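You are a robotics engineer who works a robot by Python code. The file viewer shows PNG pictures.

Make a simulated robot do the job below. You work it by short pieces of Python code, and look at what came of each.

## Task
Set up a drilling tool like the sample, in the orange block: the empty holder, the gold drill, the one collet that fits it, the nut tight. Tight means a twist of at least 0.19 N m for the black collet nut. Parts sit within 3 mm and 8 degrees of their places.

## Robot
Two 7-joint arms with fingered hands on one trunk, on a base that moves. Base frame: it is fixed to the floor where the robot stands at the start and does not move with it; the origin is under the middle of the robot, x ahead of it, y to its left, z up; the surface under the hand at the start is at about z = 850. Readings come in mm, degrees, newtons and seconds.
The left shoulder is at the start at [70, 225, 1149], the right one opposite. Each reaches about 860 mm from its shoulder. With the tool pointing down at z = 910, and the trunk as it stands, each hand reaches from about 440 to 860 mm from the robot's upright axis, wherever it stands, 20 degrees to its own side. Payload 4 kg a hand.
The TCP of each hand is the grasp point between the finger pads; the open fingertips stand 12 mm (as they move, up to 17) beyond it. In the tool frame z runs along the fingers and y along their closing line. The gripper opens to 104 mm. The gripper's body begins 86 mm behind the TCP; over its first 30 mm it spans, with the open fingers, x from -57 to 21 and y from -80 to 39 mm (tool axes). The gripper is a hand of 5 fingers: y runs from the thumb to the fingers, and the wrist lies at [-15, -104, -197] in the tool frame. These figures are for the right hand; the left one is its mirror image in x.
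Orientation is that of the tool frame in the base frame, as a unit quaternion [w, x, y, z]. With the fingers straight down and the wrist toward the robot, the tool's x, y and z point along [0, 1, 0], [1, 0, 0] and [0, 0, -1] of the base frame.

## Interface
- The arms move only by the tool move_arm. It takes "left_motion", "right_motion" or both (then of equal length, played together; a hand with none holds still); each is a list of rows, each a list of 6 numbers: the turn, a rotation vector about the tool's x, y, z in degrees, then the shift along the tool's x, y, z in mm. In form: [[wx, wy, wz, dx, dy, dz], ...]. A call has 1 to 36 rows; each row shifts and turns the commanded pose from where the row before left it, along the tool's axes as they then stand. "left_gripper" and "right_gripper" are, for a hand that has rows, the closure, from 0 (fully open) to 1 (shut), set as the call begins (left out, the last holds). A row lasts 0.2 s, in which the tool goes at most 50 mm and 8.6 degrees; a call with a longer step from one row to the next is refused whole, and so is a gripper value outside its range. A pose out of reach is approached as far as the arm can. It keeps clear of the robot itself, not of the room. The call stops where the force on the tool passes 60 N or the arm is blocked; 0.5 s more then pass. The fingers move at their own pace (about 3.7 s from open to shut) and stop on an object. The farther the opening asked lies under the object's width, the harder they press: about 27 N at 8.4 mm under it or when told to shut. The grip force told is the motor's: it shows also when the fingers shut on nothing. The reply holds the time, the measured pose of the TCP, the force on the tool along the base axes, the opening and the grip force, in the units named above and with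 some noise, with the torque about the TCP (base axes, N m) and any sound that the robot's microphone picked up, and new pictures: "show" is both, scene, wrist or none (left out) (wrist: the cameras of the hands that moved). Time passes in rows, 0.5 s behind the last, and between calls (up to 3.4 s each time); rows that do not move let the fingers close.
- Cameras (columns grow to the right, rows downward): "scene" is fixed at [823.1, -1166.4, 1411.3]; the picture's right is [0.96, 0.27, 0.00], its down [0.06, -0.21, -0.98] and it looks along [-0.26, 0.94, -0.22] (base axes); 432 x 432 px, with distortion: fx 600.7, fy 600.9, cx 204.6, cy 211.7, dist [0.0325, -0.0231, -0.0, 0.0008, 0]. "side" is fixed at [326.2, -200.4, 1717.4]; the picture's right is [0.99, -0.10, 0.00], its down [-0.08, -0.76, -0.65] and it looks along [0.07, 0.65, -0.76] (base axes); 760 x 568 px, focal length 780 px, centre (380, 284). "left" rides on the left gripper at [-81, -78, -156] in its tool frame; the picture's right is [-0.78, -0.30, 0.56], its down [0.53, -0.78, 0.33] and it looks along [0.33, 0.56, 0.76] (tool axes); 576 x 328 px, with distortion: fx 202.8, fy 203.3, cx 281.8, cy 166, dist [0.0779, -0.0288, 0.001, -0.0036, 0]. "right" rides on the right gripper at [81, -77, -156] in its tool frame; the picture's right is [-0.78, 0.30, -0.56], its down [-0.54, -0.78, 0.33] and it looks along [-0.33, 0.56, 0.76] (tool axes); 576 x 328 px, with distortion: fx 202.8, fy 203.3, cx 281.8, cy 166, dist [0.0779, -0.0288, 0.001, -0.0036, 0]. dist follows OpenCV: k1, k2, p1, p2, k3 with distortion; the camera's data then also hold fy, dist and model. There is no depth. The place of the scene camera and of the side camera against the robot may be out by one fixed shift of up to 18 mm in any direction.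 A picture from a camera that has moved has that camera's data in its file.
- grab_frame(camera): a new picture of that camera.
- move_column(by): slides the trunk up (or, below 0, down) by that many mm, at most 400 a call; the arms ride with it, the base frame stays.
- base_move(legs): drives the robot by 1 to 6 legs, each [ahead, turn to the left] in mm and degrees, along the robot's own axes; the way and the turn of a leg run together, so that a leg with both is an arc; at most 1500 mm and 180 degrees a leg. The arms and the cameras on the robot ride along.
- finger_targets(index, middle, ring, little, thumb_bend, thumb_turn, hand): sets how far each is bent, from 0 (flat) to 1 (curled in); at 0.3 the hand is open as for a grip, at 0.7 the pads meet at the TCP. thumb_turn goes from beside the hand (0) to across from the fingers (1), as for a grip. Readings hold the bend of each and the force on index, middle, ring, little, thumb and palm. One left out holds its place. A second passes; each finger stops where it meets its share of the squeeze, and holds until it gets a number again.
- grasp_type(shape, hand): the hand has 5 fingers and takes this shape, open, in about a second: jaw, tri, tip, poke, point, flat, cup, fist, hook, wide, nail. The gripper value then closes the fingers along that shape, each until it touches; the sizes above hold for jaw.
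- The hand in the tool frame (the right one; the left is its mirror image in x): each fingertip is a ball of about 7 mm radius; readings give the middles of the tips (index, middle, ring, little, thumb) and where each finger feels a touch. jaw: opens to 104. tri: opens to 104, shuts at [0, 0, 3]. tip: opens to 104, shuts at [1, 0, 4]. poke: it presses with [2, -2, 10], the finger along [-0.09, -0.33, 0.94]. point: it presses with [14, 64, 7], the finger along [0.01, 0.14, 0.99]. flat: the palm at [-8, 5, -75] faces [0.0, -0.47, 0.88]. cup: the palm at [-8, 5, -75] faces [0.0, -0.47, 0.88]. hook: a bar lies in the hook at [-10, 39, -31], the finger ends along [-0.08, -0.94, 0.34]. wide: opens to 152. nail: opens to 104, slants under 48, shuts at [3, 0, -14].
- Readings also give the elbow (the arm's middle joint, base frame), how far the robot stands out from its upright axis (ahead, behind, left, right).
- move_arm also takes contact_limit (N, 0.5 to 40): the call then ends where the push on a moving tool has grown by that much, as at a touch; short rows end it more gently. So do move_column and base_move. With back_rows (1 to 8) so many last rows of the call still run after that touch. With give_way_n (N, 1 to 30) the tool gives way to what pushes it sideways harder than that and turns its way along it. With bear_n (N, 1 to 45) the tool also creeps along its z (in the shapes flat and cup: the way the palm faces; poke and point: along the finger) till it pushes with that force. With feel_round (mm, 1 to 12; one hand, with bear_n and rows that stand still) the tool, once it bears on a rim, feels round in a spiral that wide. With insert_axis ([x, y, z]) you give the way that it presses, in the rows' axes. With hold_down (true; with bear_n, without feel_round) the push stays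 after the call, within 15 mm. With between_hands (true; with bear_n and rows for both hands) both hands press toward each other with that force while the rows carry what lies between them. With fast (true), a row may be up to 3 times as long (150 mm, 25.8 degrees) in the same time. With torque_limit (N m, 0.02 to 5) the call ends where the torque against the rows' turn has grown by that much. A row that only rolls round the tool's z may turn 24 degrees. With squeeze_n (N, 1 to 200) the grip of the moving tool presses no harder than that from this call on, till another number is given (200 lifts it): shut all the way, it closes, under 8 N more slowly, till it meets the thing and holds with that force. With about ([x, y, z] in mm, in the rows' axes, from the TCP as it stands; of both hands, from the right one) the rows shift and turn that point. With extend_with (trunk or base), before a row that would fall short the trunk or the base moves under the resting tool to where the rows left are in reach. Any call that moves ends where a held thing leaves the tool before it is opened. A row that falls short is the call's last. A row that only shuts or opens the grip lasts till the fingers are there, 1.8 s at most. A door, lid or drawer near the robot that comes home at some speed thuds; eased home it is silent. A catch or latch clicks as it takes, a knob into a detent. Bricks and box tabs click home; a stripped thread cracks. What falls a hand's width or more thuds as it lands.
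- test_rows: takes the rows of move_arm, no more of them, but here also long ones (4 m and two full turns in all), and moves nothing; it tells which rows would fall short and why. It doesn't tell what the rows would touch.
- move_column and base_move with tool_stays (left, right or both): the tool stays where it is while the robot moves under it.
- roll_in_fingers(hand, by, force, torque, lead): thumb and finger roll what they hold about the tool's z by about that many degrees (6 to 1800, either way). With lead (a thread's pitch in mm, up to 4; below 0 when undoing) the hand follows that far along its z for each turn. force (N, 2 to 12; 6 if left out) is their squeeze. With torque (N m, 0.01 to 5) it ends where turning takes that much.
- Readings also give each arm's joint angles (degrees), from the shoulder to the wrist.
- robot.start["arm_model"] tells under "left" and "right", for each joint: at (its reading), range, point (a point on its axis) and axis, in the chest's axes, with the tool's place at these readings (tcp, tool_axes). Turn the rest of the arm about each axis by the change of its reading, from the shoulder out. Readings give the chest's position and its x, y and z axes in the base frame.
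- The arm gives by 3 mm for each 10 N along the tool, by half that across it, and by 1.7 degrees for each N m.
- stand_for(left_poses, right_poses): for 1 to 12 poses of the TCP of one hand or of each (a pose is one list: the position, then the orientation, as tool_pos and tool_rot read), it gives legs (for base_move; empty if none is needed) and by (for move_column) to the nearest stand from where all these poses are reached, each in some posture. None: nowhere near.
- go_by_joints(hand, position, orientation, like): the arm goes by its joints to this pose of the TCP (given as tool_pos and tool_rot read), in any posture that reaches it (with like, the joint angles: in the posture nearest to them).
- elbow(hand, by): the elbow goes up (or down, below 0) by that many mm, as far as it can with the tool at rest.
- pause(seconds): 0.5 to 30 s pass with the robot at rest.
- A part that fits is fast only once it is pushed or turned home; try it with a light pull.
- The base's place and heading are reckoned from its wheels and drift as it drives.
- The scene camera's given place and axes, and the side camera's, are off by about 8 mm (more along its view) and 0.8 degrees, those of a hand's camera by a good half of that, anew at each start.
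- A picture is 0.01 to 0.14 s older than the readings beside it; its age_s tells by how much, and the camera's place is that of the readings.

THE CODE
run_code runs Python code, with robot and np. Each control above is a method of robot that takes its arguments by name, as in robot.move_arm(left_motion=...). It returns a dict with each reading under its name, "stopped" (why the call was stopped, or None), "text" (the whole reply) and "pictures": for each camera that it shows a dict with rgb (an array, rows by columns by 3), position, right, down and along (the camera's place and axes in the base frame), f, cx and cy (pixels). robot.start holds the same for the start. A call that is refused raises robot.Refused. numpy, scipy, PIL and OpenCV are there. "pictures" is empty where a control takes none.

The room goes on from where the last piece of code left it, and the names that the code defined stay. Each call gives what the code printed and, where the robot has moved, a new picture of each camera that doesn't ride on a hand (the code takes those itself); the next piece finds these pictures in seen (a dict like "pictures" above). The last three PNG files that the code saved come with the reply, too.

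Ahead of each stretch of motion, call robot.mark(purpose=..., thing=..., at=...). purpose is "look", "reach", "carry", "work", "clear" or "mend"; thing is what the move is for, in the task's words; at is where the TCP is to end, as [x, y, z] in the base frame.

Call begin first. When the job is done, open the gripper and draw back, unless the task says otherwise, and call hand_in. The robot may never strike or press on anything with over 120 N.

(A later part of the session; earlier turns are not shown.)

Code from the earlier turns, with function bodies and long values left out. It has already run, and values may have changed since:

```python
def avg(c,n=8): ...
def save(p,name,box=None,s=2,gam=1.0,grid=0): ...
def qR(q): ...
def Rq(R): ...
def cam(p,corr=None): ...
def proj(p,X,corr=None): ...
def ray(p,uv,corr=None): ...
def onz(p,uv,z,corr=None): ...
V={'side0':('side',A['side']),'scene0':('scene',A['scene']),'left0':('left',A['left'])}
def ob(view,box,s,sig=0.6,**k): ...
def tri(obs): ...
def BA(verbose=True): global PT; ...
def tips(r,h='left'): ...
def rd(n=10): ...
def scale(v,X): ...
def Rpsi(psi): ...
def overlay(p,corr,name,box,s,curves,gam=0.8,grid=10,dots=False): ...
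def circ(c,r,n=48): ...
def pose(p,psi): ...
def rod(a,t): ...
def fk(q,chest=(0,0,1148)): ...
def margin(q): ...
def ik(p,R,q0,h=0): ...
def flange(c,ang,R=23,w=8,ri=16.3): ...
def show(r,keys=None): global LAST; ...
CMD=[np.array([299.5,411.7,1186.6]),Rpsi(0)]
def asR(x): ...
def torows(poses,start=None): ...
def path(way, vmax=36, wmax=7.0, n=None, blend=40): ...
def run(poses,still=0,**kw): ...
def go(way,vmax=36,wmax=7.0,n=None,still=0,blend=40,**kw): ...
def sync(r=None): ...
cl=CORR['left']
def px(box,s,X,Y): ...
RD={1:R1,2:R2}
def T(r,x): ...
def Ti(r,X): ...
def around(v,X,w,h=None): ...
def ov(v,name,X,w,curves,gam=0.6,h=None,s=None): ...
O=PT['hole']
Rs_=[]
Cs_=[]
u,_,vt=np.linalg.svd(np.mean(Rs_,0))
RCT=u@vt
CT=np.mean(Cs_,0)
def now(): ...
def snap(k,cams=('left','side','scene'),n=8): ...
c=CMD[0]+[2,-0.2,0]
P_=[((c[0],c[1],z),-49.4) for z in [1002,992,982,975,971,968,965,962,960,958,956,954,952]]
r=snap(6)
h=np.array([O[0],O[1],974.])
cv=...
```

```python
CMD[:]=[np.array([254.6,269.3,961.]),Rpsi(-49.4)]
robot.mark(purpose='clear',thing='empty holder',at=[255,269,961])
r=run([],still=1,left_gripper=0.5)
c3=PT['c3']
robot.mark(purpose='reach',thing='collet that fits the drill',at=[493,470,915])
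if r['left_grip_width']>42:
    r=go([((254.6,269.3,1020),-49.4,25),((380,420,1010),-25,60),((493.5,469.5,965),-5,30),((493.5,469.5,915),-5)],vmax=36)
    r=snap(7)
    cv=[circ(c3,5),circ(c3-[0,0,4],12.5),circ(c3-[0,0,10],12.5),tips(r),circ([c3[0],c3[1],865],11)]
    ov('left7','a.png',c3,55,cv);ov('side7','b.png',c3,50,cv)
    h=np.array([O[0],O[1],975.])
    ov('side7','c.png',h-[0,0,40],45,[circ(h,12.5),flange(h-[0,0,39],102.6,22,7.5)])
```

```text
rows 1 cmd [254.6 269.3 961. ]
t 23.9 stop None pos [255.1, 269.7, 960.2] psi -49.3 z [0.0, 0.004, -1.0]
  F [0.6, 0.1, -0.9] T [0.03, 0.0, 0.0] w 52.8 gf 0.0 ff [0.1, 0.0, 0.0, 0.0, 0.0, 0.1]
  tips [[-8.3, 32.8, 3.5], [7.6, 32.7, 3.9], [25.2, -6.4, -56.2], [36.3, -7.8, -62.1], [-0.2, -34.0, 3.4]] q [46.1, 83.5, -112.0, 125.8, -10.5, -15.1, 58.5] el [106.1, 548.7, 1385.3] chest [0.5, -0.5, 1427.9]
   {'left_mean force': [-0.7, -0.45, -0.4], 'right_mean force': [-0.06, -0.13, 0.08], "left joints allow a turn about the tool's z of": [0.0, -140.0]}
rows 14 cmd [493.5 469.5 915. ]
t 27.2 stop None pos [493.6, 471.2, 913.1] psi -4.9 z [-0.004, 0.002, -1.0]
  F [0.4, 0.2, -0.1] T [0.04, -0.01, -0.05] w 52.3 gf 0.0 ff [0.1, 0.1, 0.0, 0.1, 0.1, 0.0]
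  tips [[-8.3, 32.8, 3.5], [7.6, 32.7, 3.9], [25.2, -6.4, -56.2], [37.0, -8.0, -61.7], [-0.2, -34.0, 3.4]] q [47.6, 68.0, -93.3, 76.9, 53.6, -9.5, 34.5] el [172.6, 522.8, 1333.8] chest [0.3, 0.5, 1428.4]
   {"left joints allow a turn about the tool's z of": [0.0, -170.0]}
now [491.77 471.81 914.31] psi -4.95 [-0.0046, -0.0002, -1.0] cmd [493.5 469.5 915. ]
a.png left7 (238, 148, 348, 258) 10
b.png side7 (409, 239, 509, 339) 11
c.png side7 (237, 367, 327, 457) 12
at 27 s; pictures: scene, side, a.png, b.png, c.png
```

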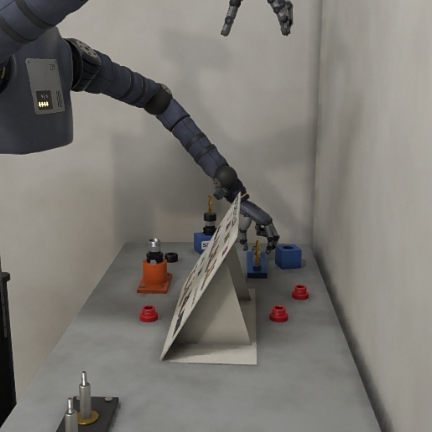

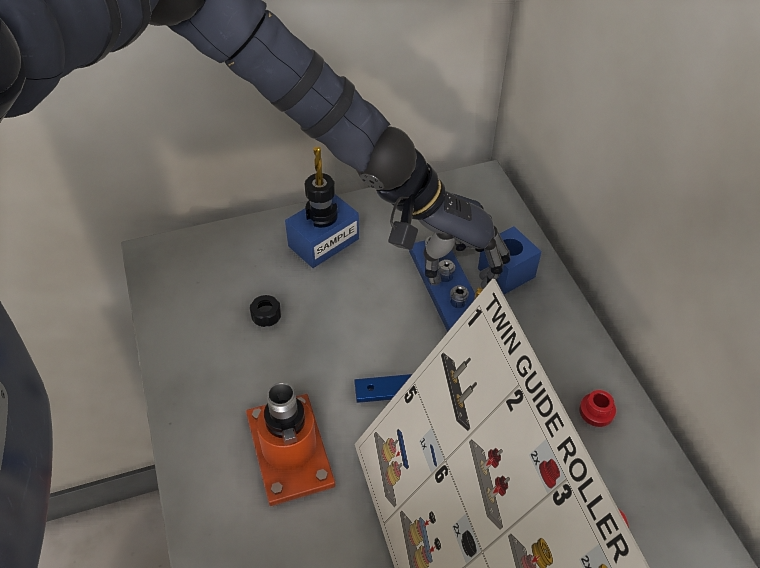

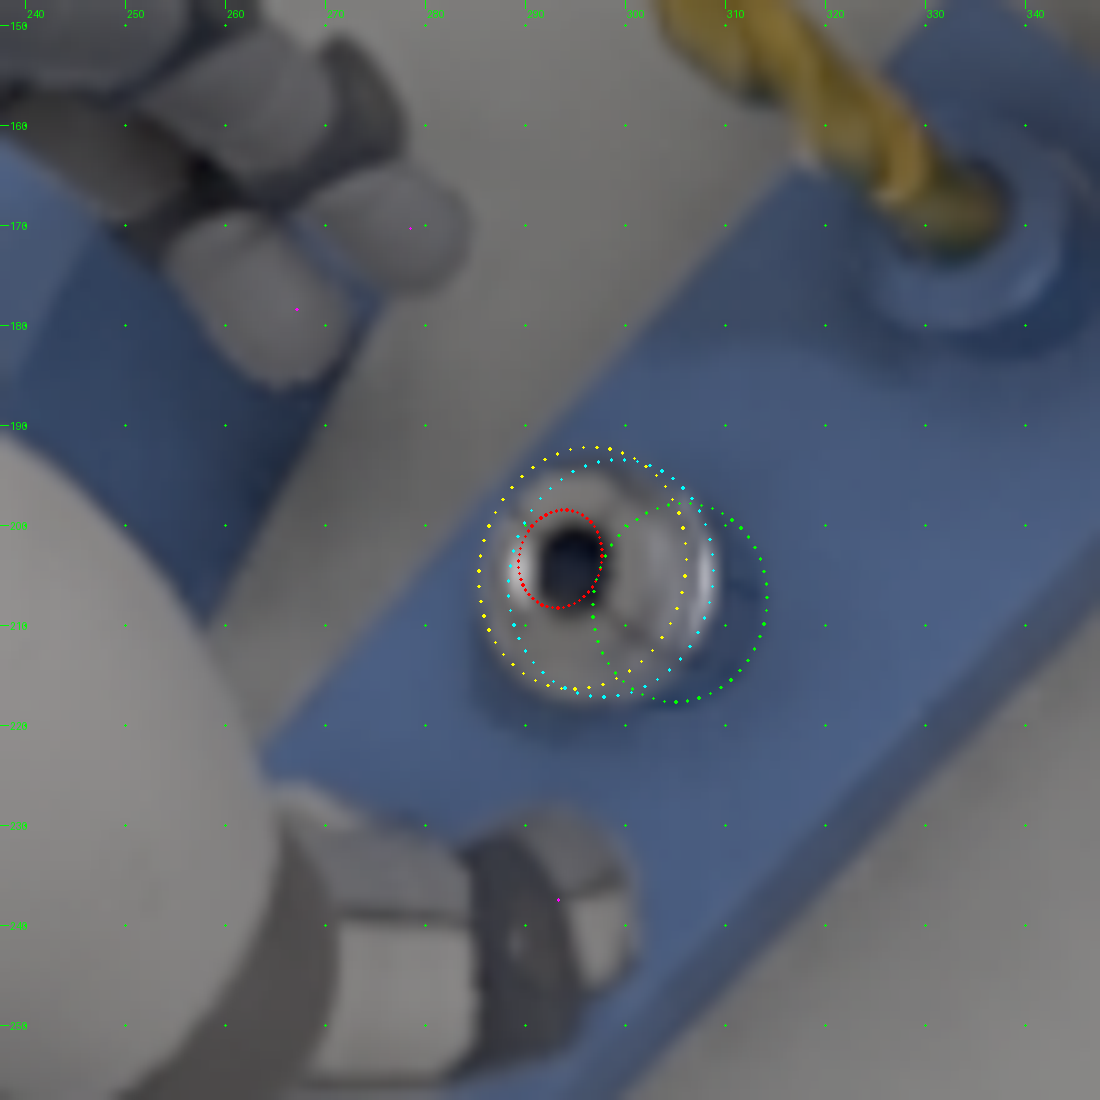

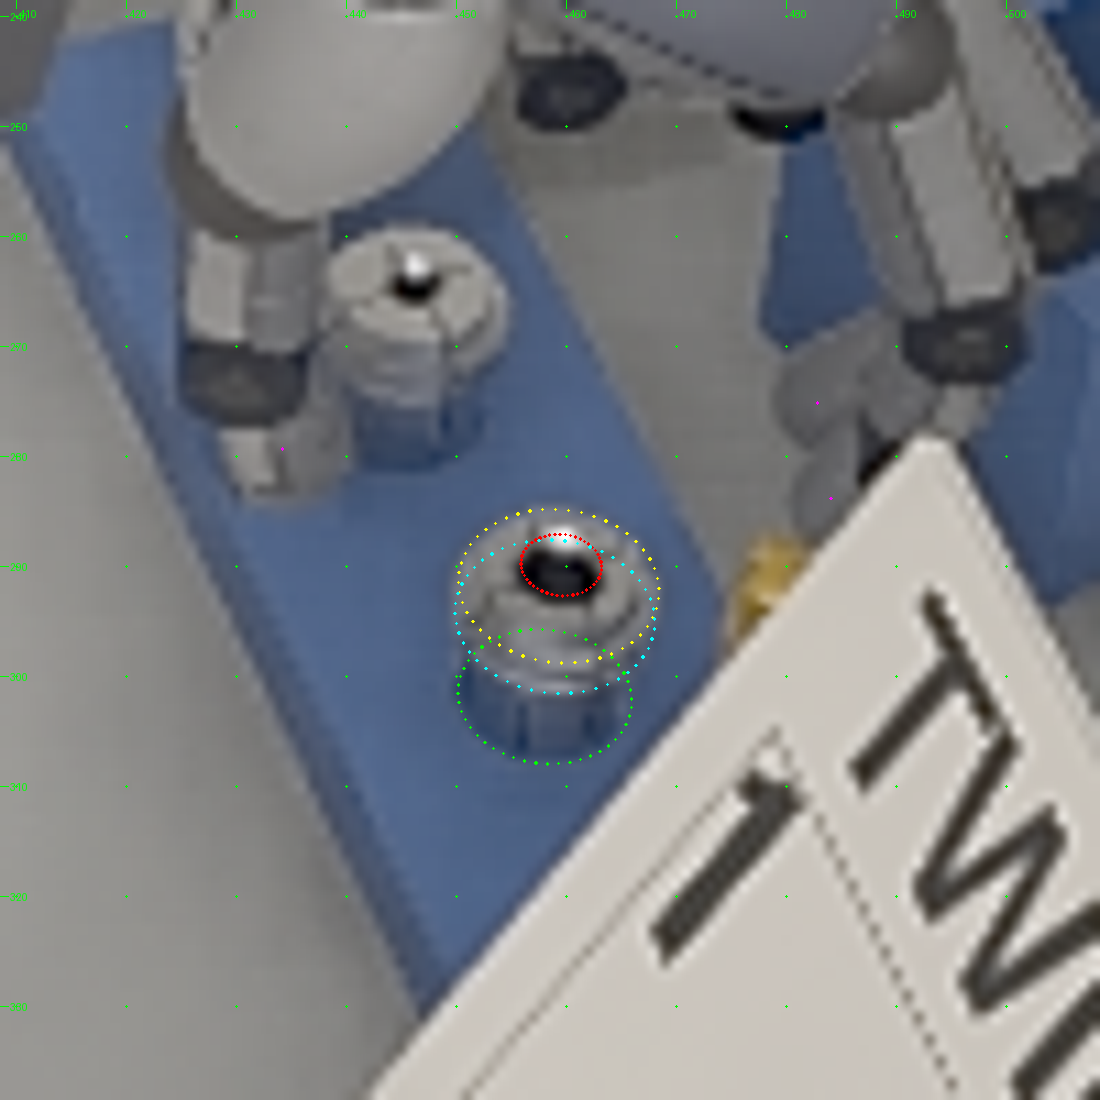

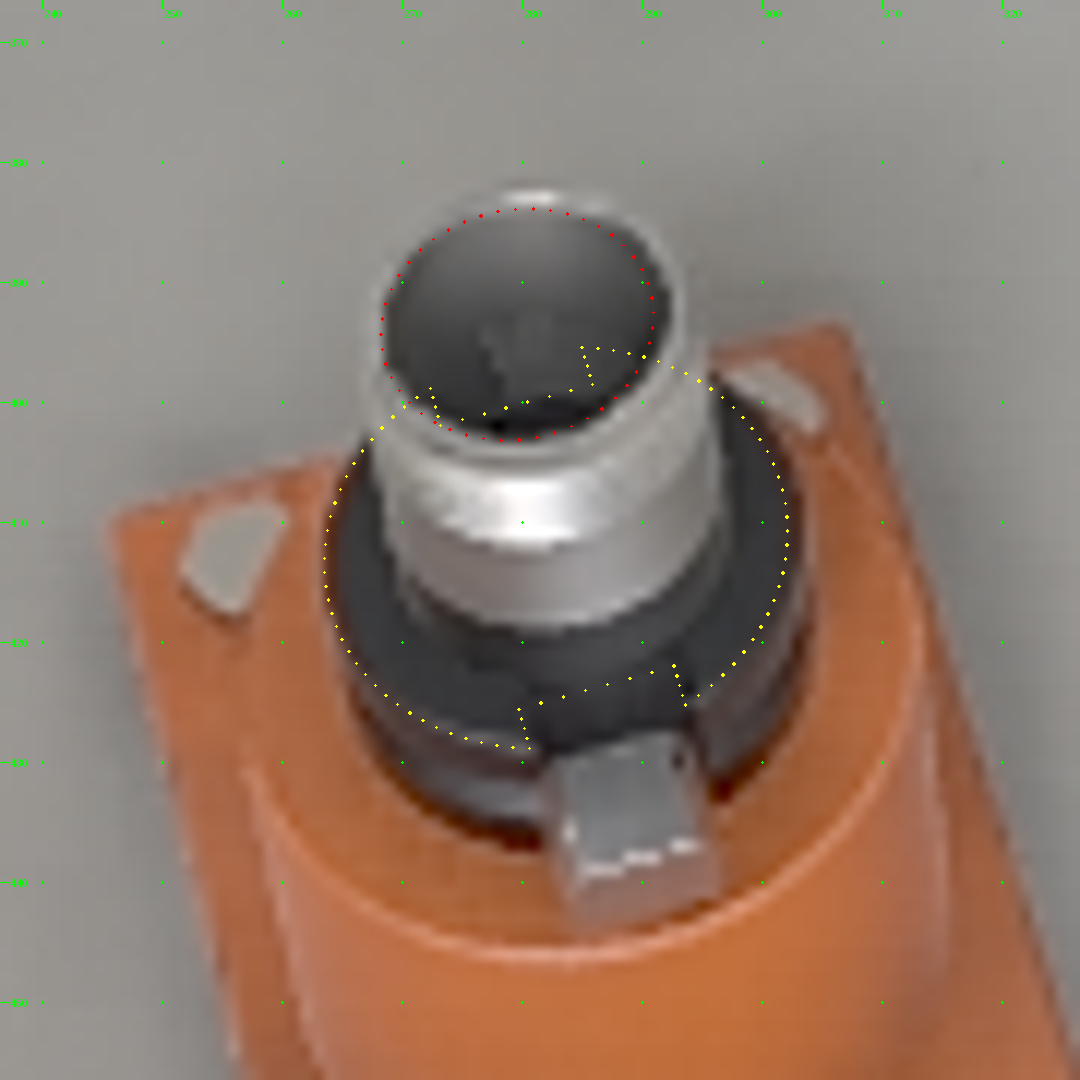

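```python
cv_=onz(V['left7'][1],px((238,148),10,572,570),891,cl); print(cv_,Ti(RD[7],cv_))
robot.mark(purpose='reach',thing='collet that fits the drill',at=[493,469,886])
r=go([(CMD[0]+[0,-2.3,-27.3],-5)],vmax=14)
r=run([],still=4,left_gripper=1.0,squeeze_n=10)
r=snap(8)
cv=[circ(c3,5),circ(c3-[0,0,4],12.5),circ(c3-[0,0,10],12.5),tips(r)]
ov('left8','a.png',c3,55,cv);ov('side8','b.png',c3,50,cv)
```

```text
[491.51 468.78 891.  ] [-3.03  0.11 23.31]
rows 4 cmd [493.5 467.2 887.7]
t 29.0 stop None pos [493.0, 469.2, 887.4] psi -4.9 z [-0.004, 0.002, -1.0]
  F [0.3, 0.3, 0.0] T [0.02, 0.0, -0.01] w 52.3 gf 0.0 ff [0.0, 0.1, 0.1, 0.0, 0.0, 0.1]
  tips [[-8.3, 32.8, 3.5], [7.6, 32.7, 3.9], [25.2, -6.4, -56.2], [37.0, -8.0, -61.7], [-0.2, -34.0, 3.4]] q [44.4, 64.3, -92.3, 71.7, 52.2, -7.1, 35.3] el [182.8, 513.5, 1315.1] chest [0.3, 0.5, 1428.4]
   {"left joints allow a turn about the tool's z of": [0.0, 0.0]}
rows 4 cmd [493.5 467.2 887.7]
t 31.6 stop None pos [493.4, 469.1, 887.7] psi -4.9 z [-0.004, 0.002, -1.0]
  F [-0.3, -0.1, -0.2] T [-0.01, 0.0, -0.02] w 12.8 gf 6.7 ff [5.0, 2.6, 0.1, 0.1, 8.2, 0.1]
  tips [[-10.0, 13.5, 5.0], [8.7, 13.9, 4.3], [24.6, -5.9, -63.1], [35.6, -6.5, -67.2], [0.9, -17.8, 4.4]] q [44.6, 64.3, -92.4, 71.7, 52.3, -7.1, 35.2] el [184.6, 514.7, 1311.4] chest [0.2, 0.4, 1428.4]
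   {'left_mean force': [-0.11, -0.15, 0.15], 'left_touch': [[-6.9, 9.7, 4.0], [6.4, 8.8, 4.8], None, None, [0.6, -12.3, 2.4]], 'right_mean force': [0.1, 0.13, 0.06], "left joints allow a turn about the tool's z of": [0.0, 0.0]}
now [492.95 469.39 887.38] psi -4.96 [-0.0048, 0.0024, -1.0] cmd [493.5 467.2 887.7]
a.png left8 (222, 145, 332, 255) 10
b.png side8 (409, 239, 509, 339) 11
at 32 s; pictures: scene, side, a.png, b.png
```

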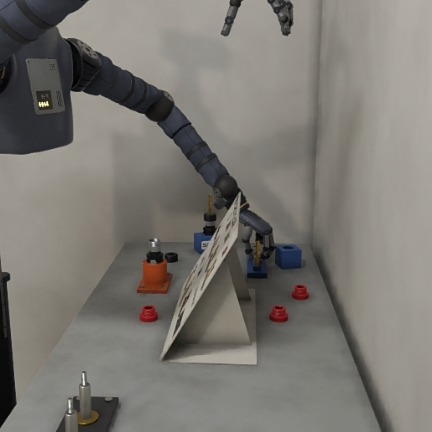

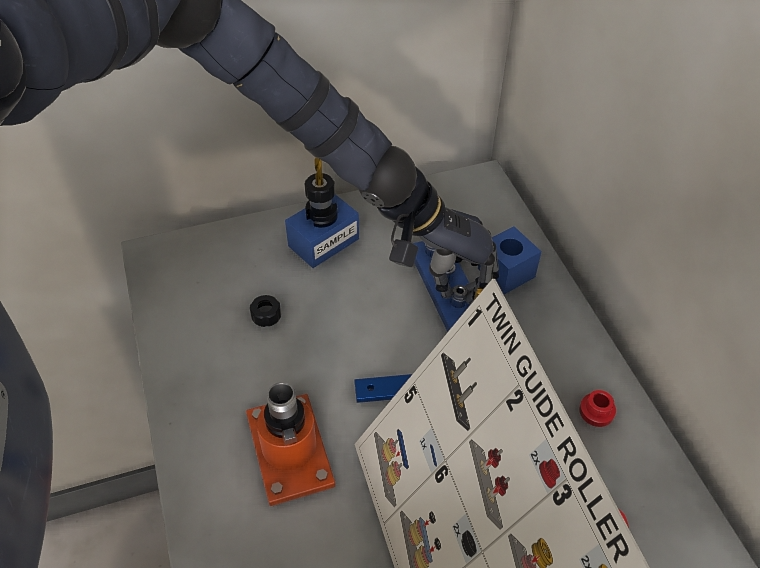

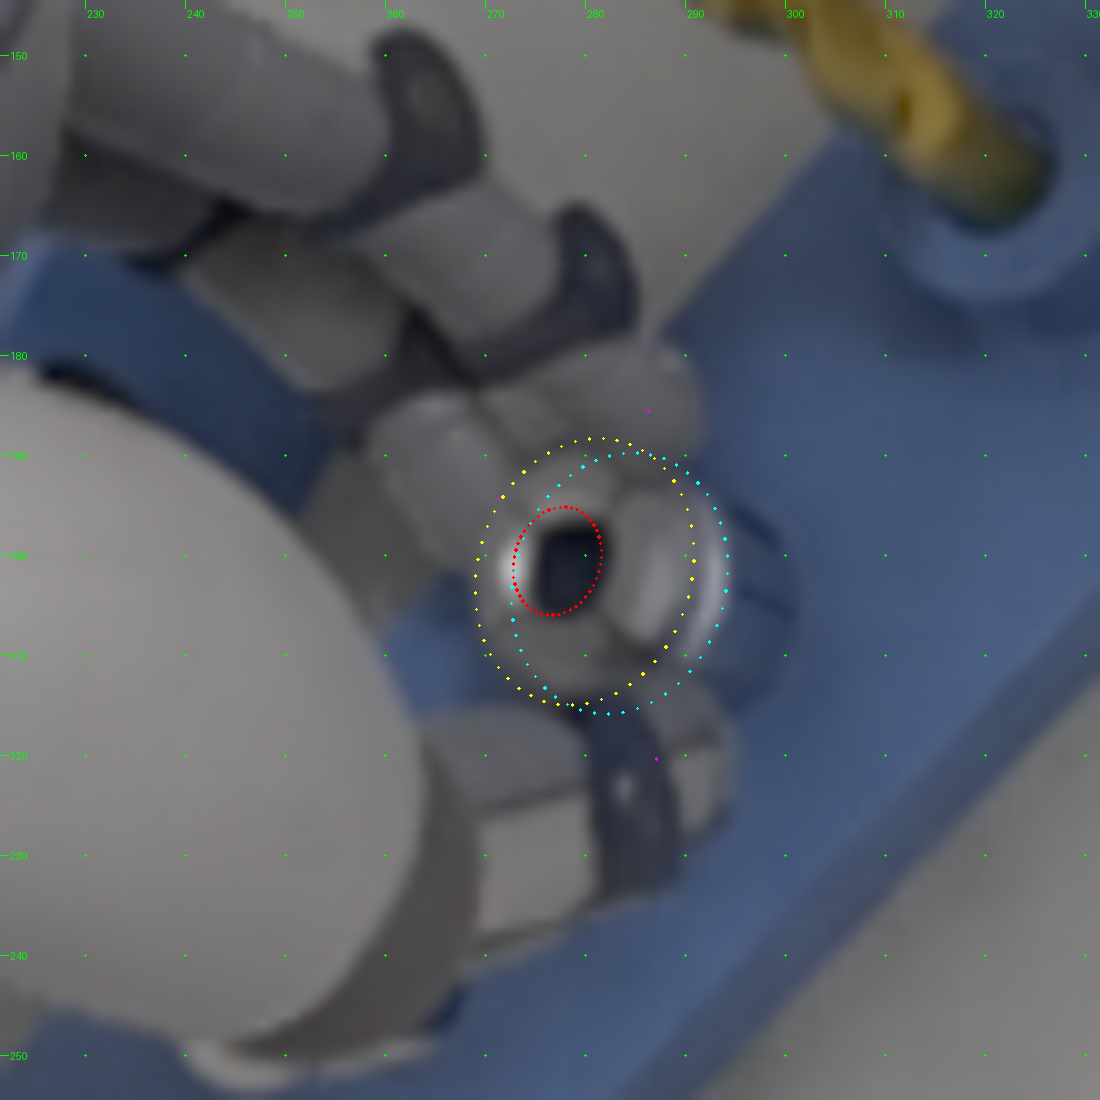

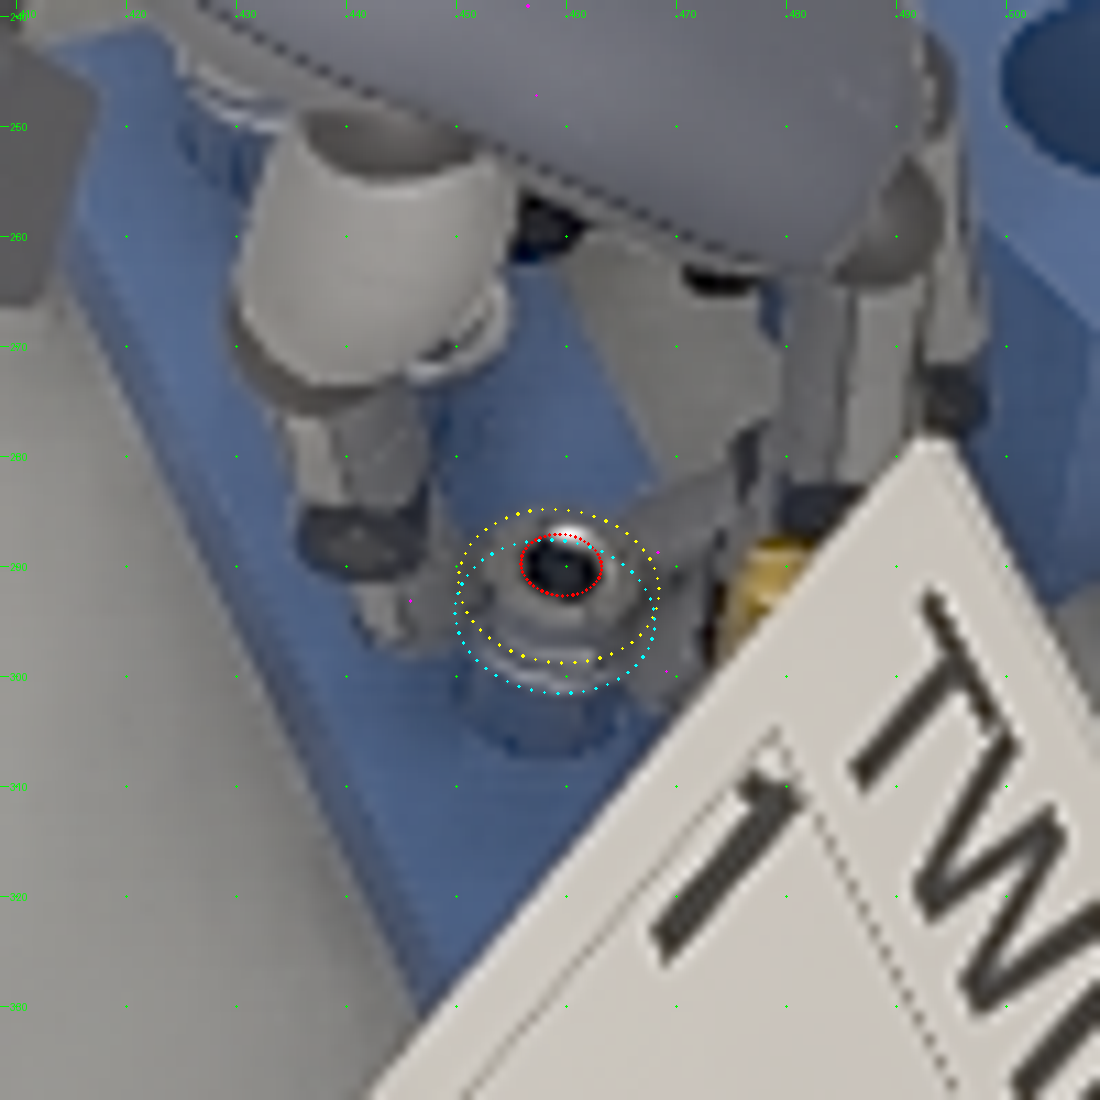

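```python
robot.mark(purpose='carry',thing='collet that fits the drill',at=[254,270,1015])
r=go([(CMD[0]+[0,0,75],-5,35),((380,420,1025),-25,60),((254.2,269.8,1035),-49.4,15),((254.2,269.8,1015),-49.4)],vmax=32,wmax=6)
r=snap(9)
HT=np.array([253.9,271.1,975.])
k=T(r,[0,-1.3,-3.5])
cv=[circ(k,5),circ(k-[0,0,10],12.5),circ(k-[0,0,34],9.5),circ(HT,13),tips(r)]
ov('left9','a.png',k-[0,0,25],50,cv);ov('side9','b.png',k-[0,0,35],40,cv);ov('scene9','c.png',k-[0,0,35],25,cv)
```

```text
rows 15 cmd [ 254.2  269.8 1015. ]
t 35.0 stop None pos [253.8, 271.2, 1016.4] psi -49.4 z [-0.005, 0.002, -1.0]
  F [-0.5, 0.6, 0.0] T [-0.02, 0.03, 0.0] w 13.9 gf 9.4 ff [7.6, 4.6, 0.0, 0.0, 11.0, 0.0]
  tips [[-9.3, 13.9, 3.5], [9.1, 13.2, 3.0], [24.6, -5.4, -65.2], [36.8, -5.6, -71.2], [0.0, -16.9, 3.3]] q [52.7, 92.2, -111.5, 134.6, 18.4, -16.2, 30.9] el [70.1, 553.2, 1421.2] chest [1.0, 0.2, 1429.3]
   {'left_touch': [[-5.3, 10.5, 4.6], [5.5, 9.1, 2.5], None, None, [-0.1, -11.8, 2.5]], "left joints allow a turn about the tool's z of": [0.0, 0.0]}
now [ 255.31  271.19 1015.88] psi -49.51 [-0.0073, 0.0017, -1.0] cmd [ 254.2  269.8 1015. ]
a.png left9 (241, 156, 341, 256) 11
b.png side9 (239, 347, 319, 427) 14
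c.png scene9 (129, 211, 179, 261) 22
at 35 s; pictures: scene, side, a.png, b.png, c.png
```

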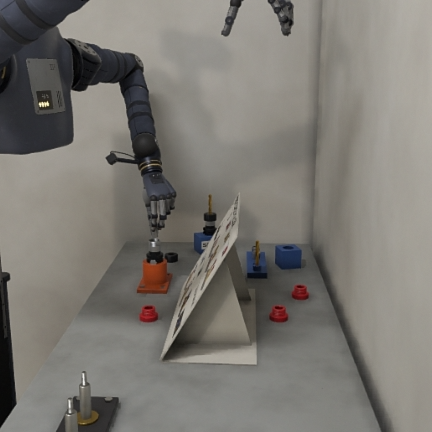

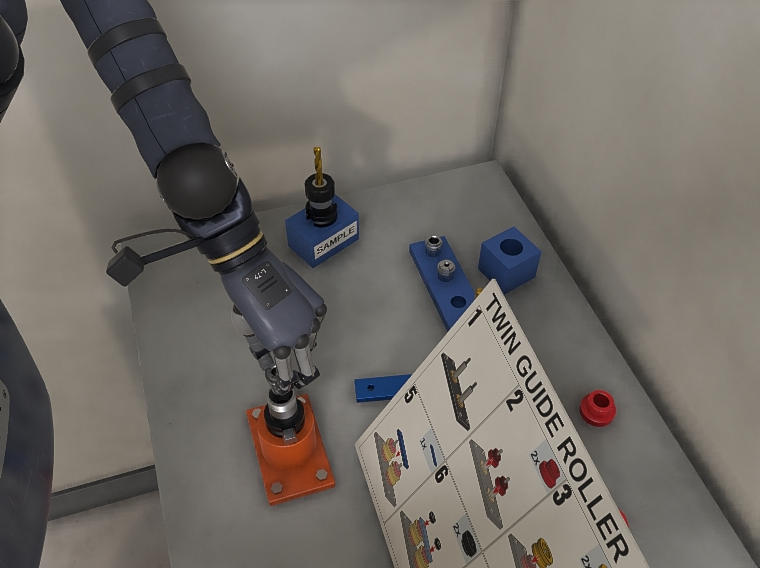

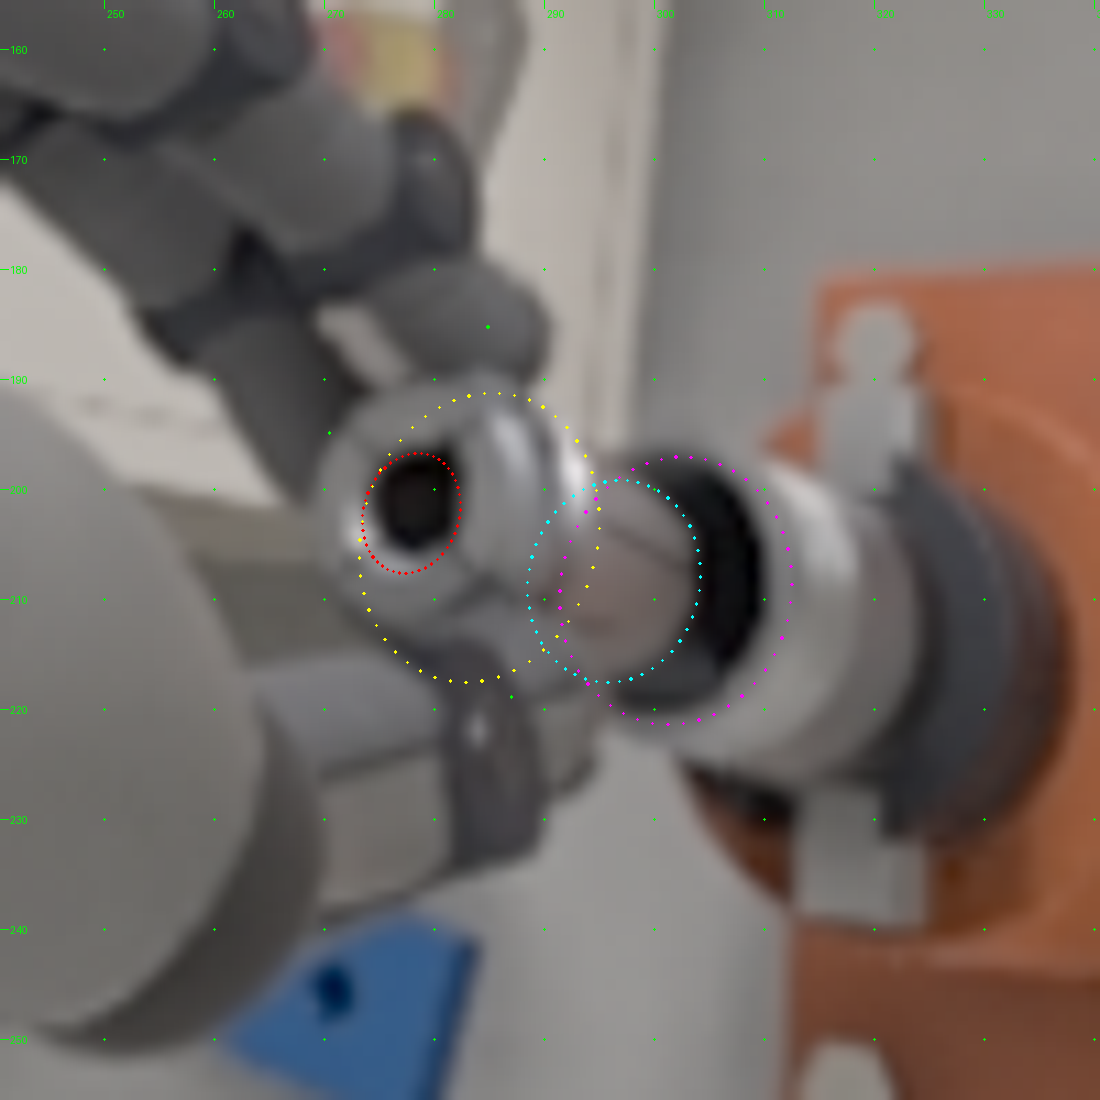

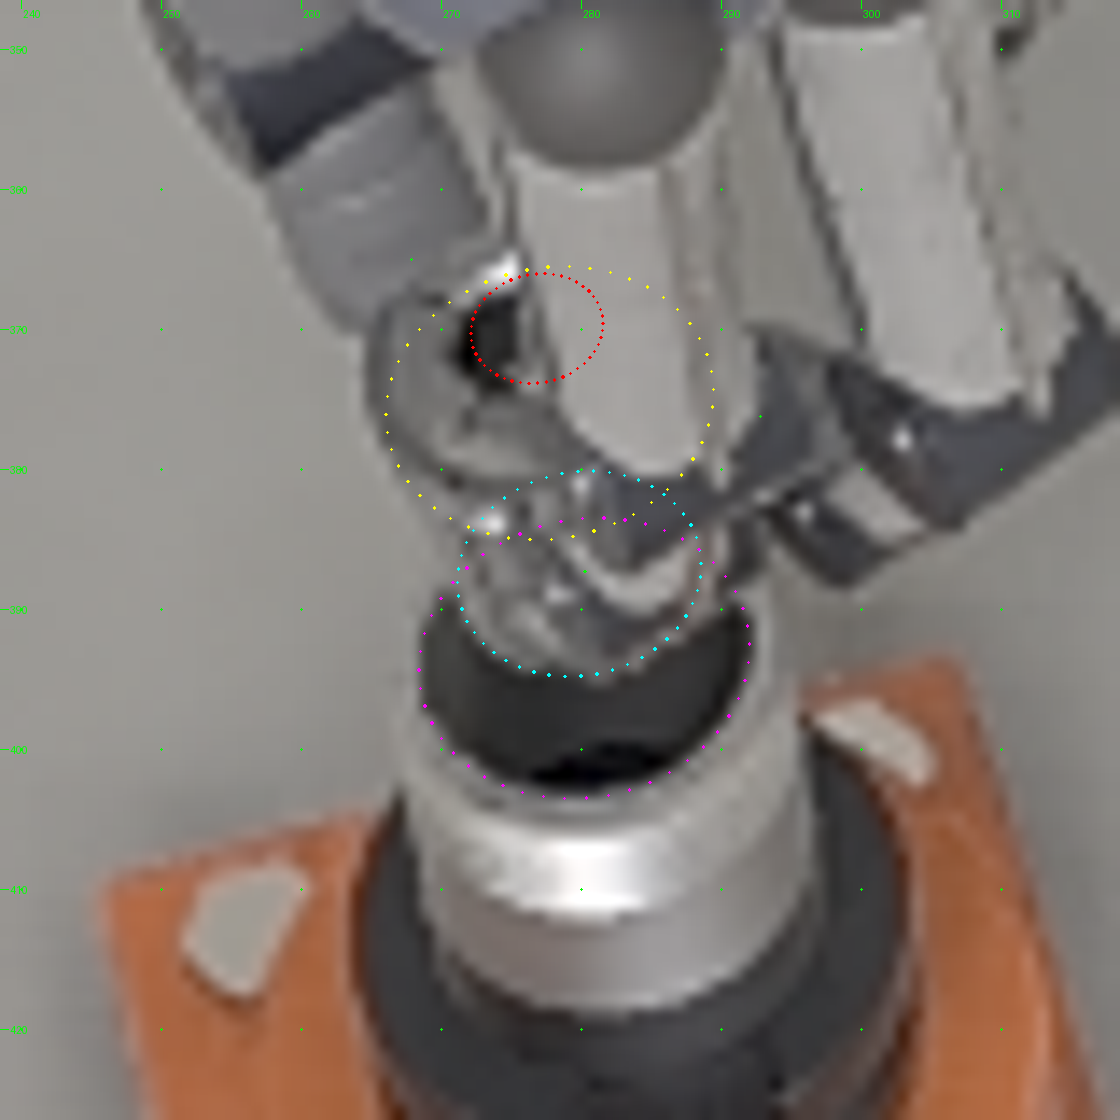

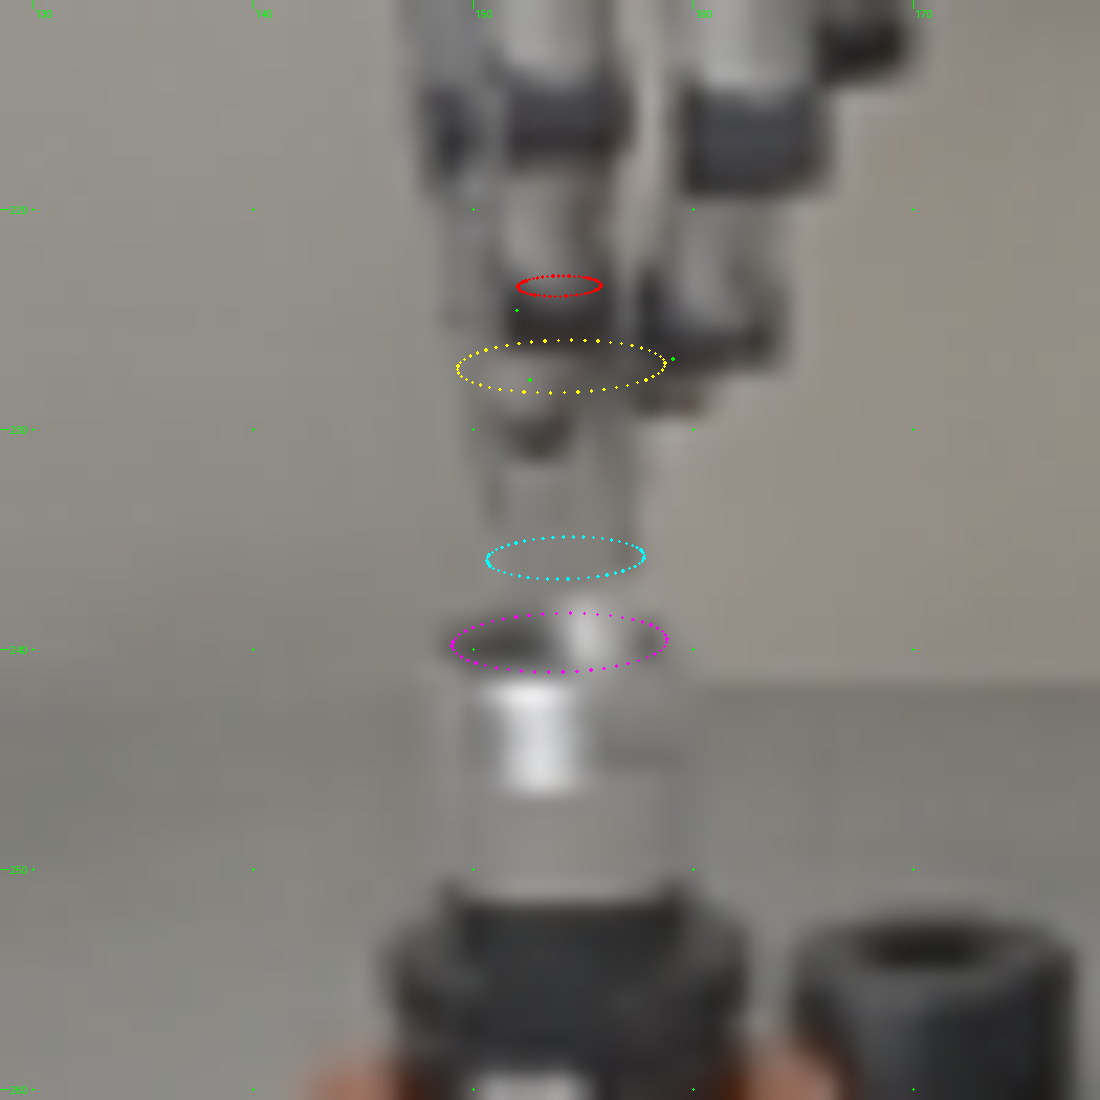

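```python
robot.mark(purpose='carry',thing='collet that fits the drill',at=[255,270,983])
c=CMD[0]+[0.9,-0.8,0]
r=run([((c[0],c[1],z),-49.4) for z in [1010,1005,1000,995,991,988,986,984,982,980,978,976]],contact_limit=4)
r=snap(10)
k=np.array([HT[0],HT[1],985])
cv=[circ(k,5),circ(k-[0,0,10],12.5),circ(HT,16),tips(r)]
ov('left10','a.png',k-[0,0,15],50,cv);ov('side10','b.png',k-[0,0,15],40,cv);ov('scene10','c.png',k-[0,0,15],25,cv)
```

```text
rows 12 cmd [255.1 269.  976. ]
t 37.2 stop stopped in row 9 (left hand): the force on the tool changed by as much as was asked; the commanded pose now lies on the row's line, as far along as the tool got pos [256.9, 271.4, 986.4] psi -49.4 z [0.003, 0.003, -1.0]
  F [-0.3, -0.1, 1.6] T [-0.02, -0.02, 0.03] w 14.0 gf 9.7 ff [7.8, 7.0, 0.0, 0.1, 11.4, 0.1]
  tips [[-9.3, 13.9, 3.5], [9.1, 13.2, 3.0], [24.6, -5.4, -65.2], [36.8, -5.6, -71.2], [-0.3, -18.2, 2.5]] q [49.4, 87.3, -112.1, 129.8, 1.5, -15.2, 46.8] el [91.4, 551.7, 1402.9] chest [-0.5, -0.8, 1429.9]
   {'left_touch': [[-5.4, 10.4, 4.4], [6.7, 9.3, 5.3], None, None, [-0.3, -12.9, 2.7]], "left joints allow a turn about the tool's z of": [0.0, -130.0], 'stopped in row 9 (left hand)': "the force on the tool changed by as much as was asked; the commanded pose now lies on the row's line, as far along as the tool got"}
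now [255.59 272.42 987.5 ] psi -49.44 [0.0028, 0.0049, -1.0] cmd [255.1 269.  976. ]
a.png left10 (241, 153, 341, 253) 11
b.png side10 (240, 355, 320, 435) 14
c.png scene10 (128, 216, 178, 266) 22
at 37 s; pictures: scene, side, a.png, b.png, c.png
```

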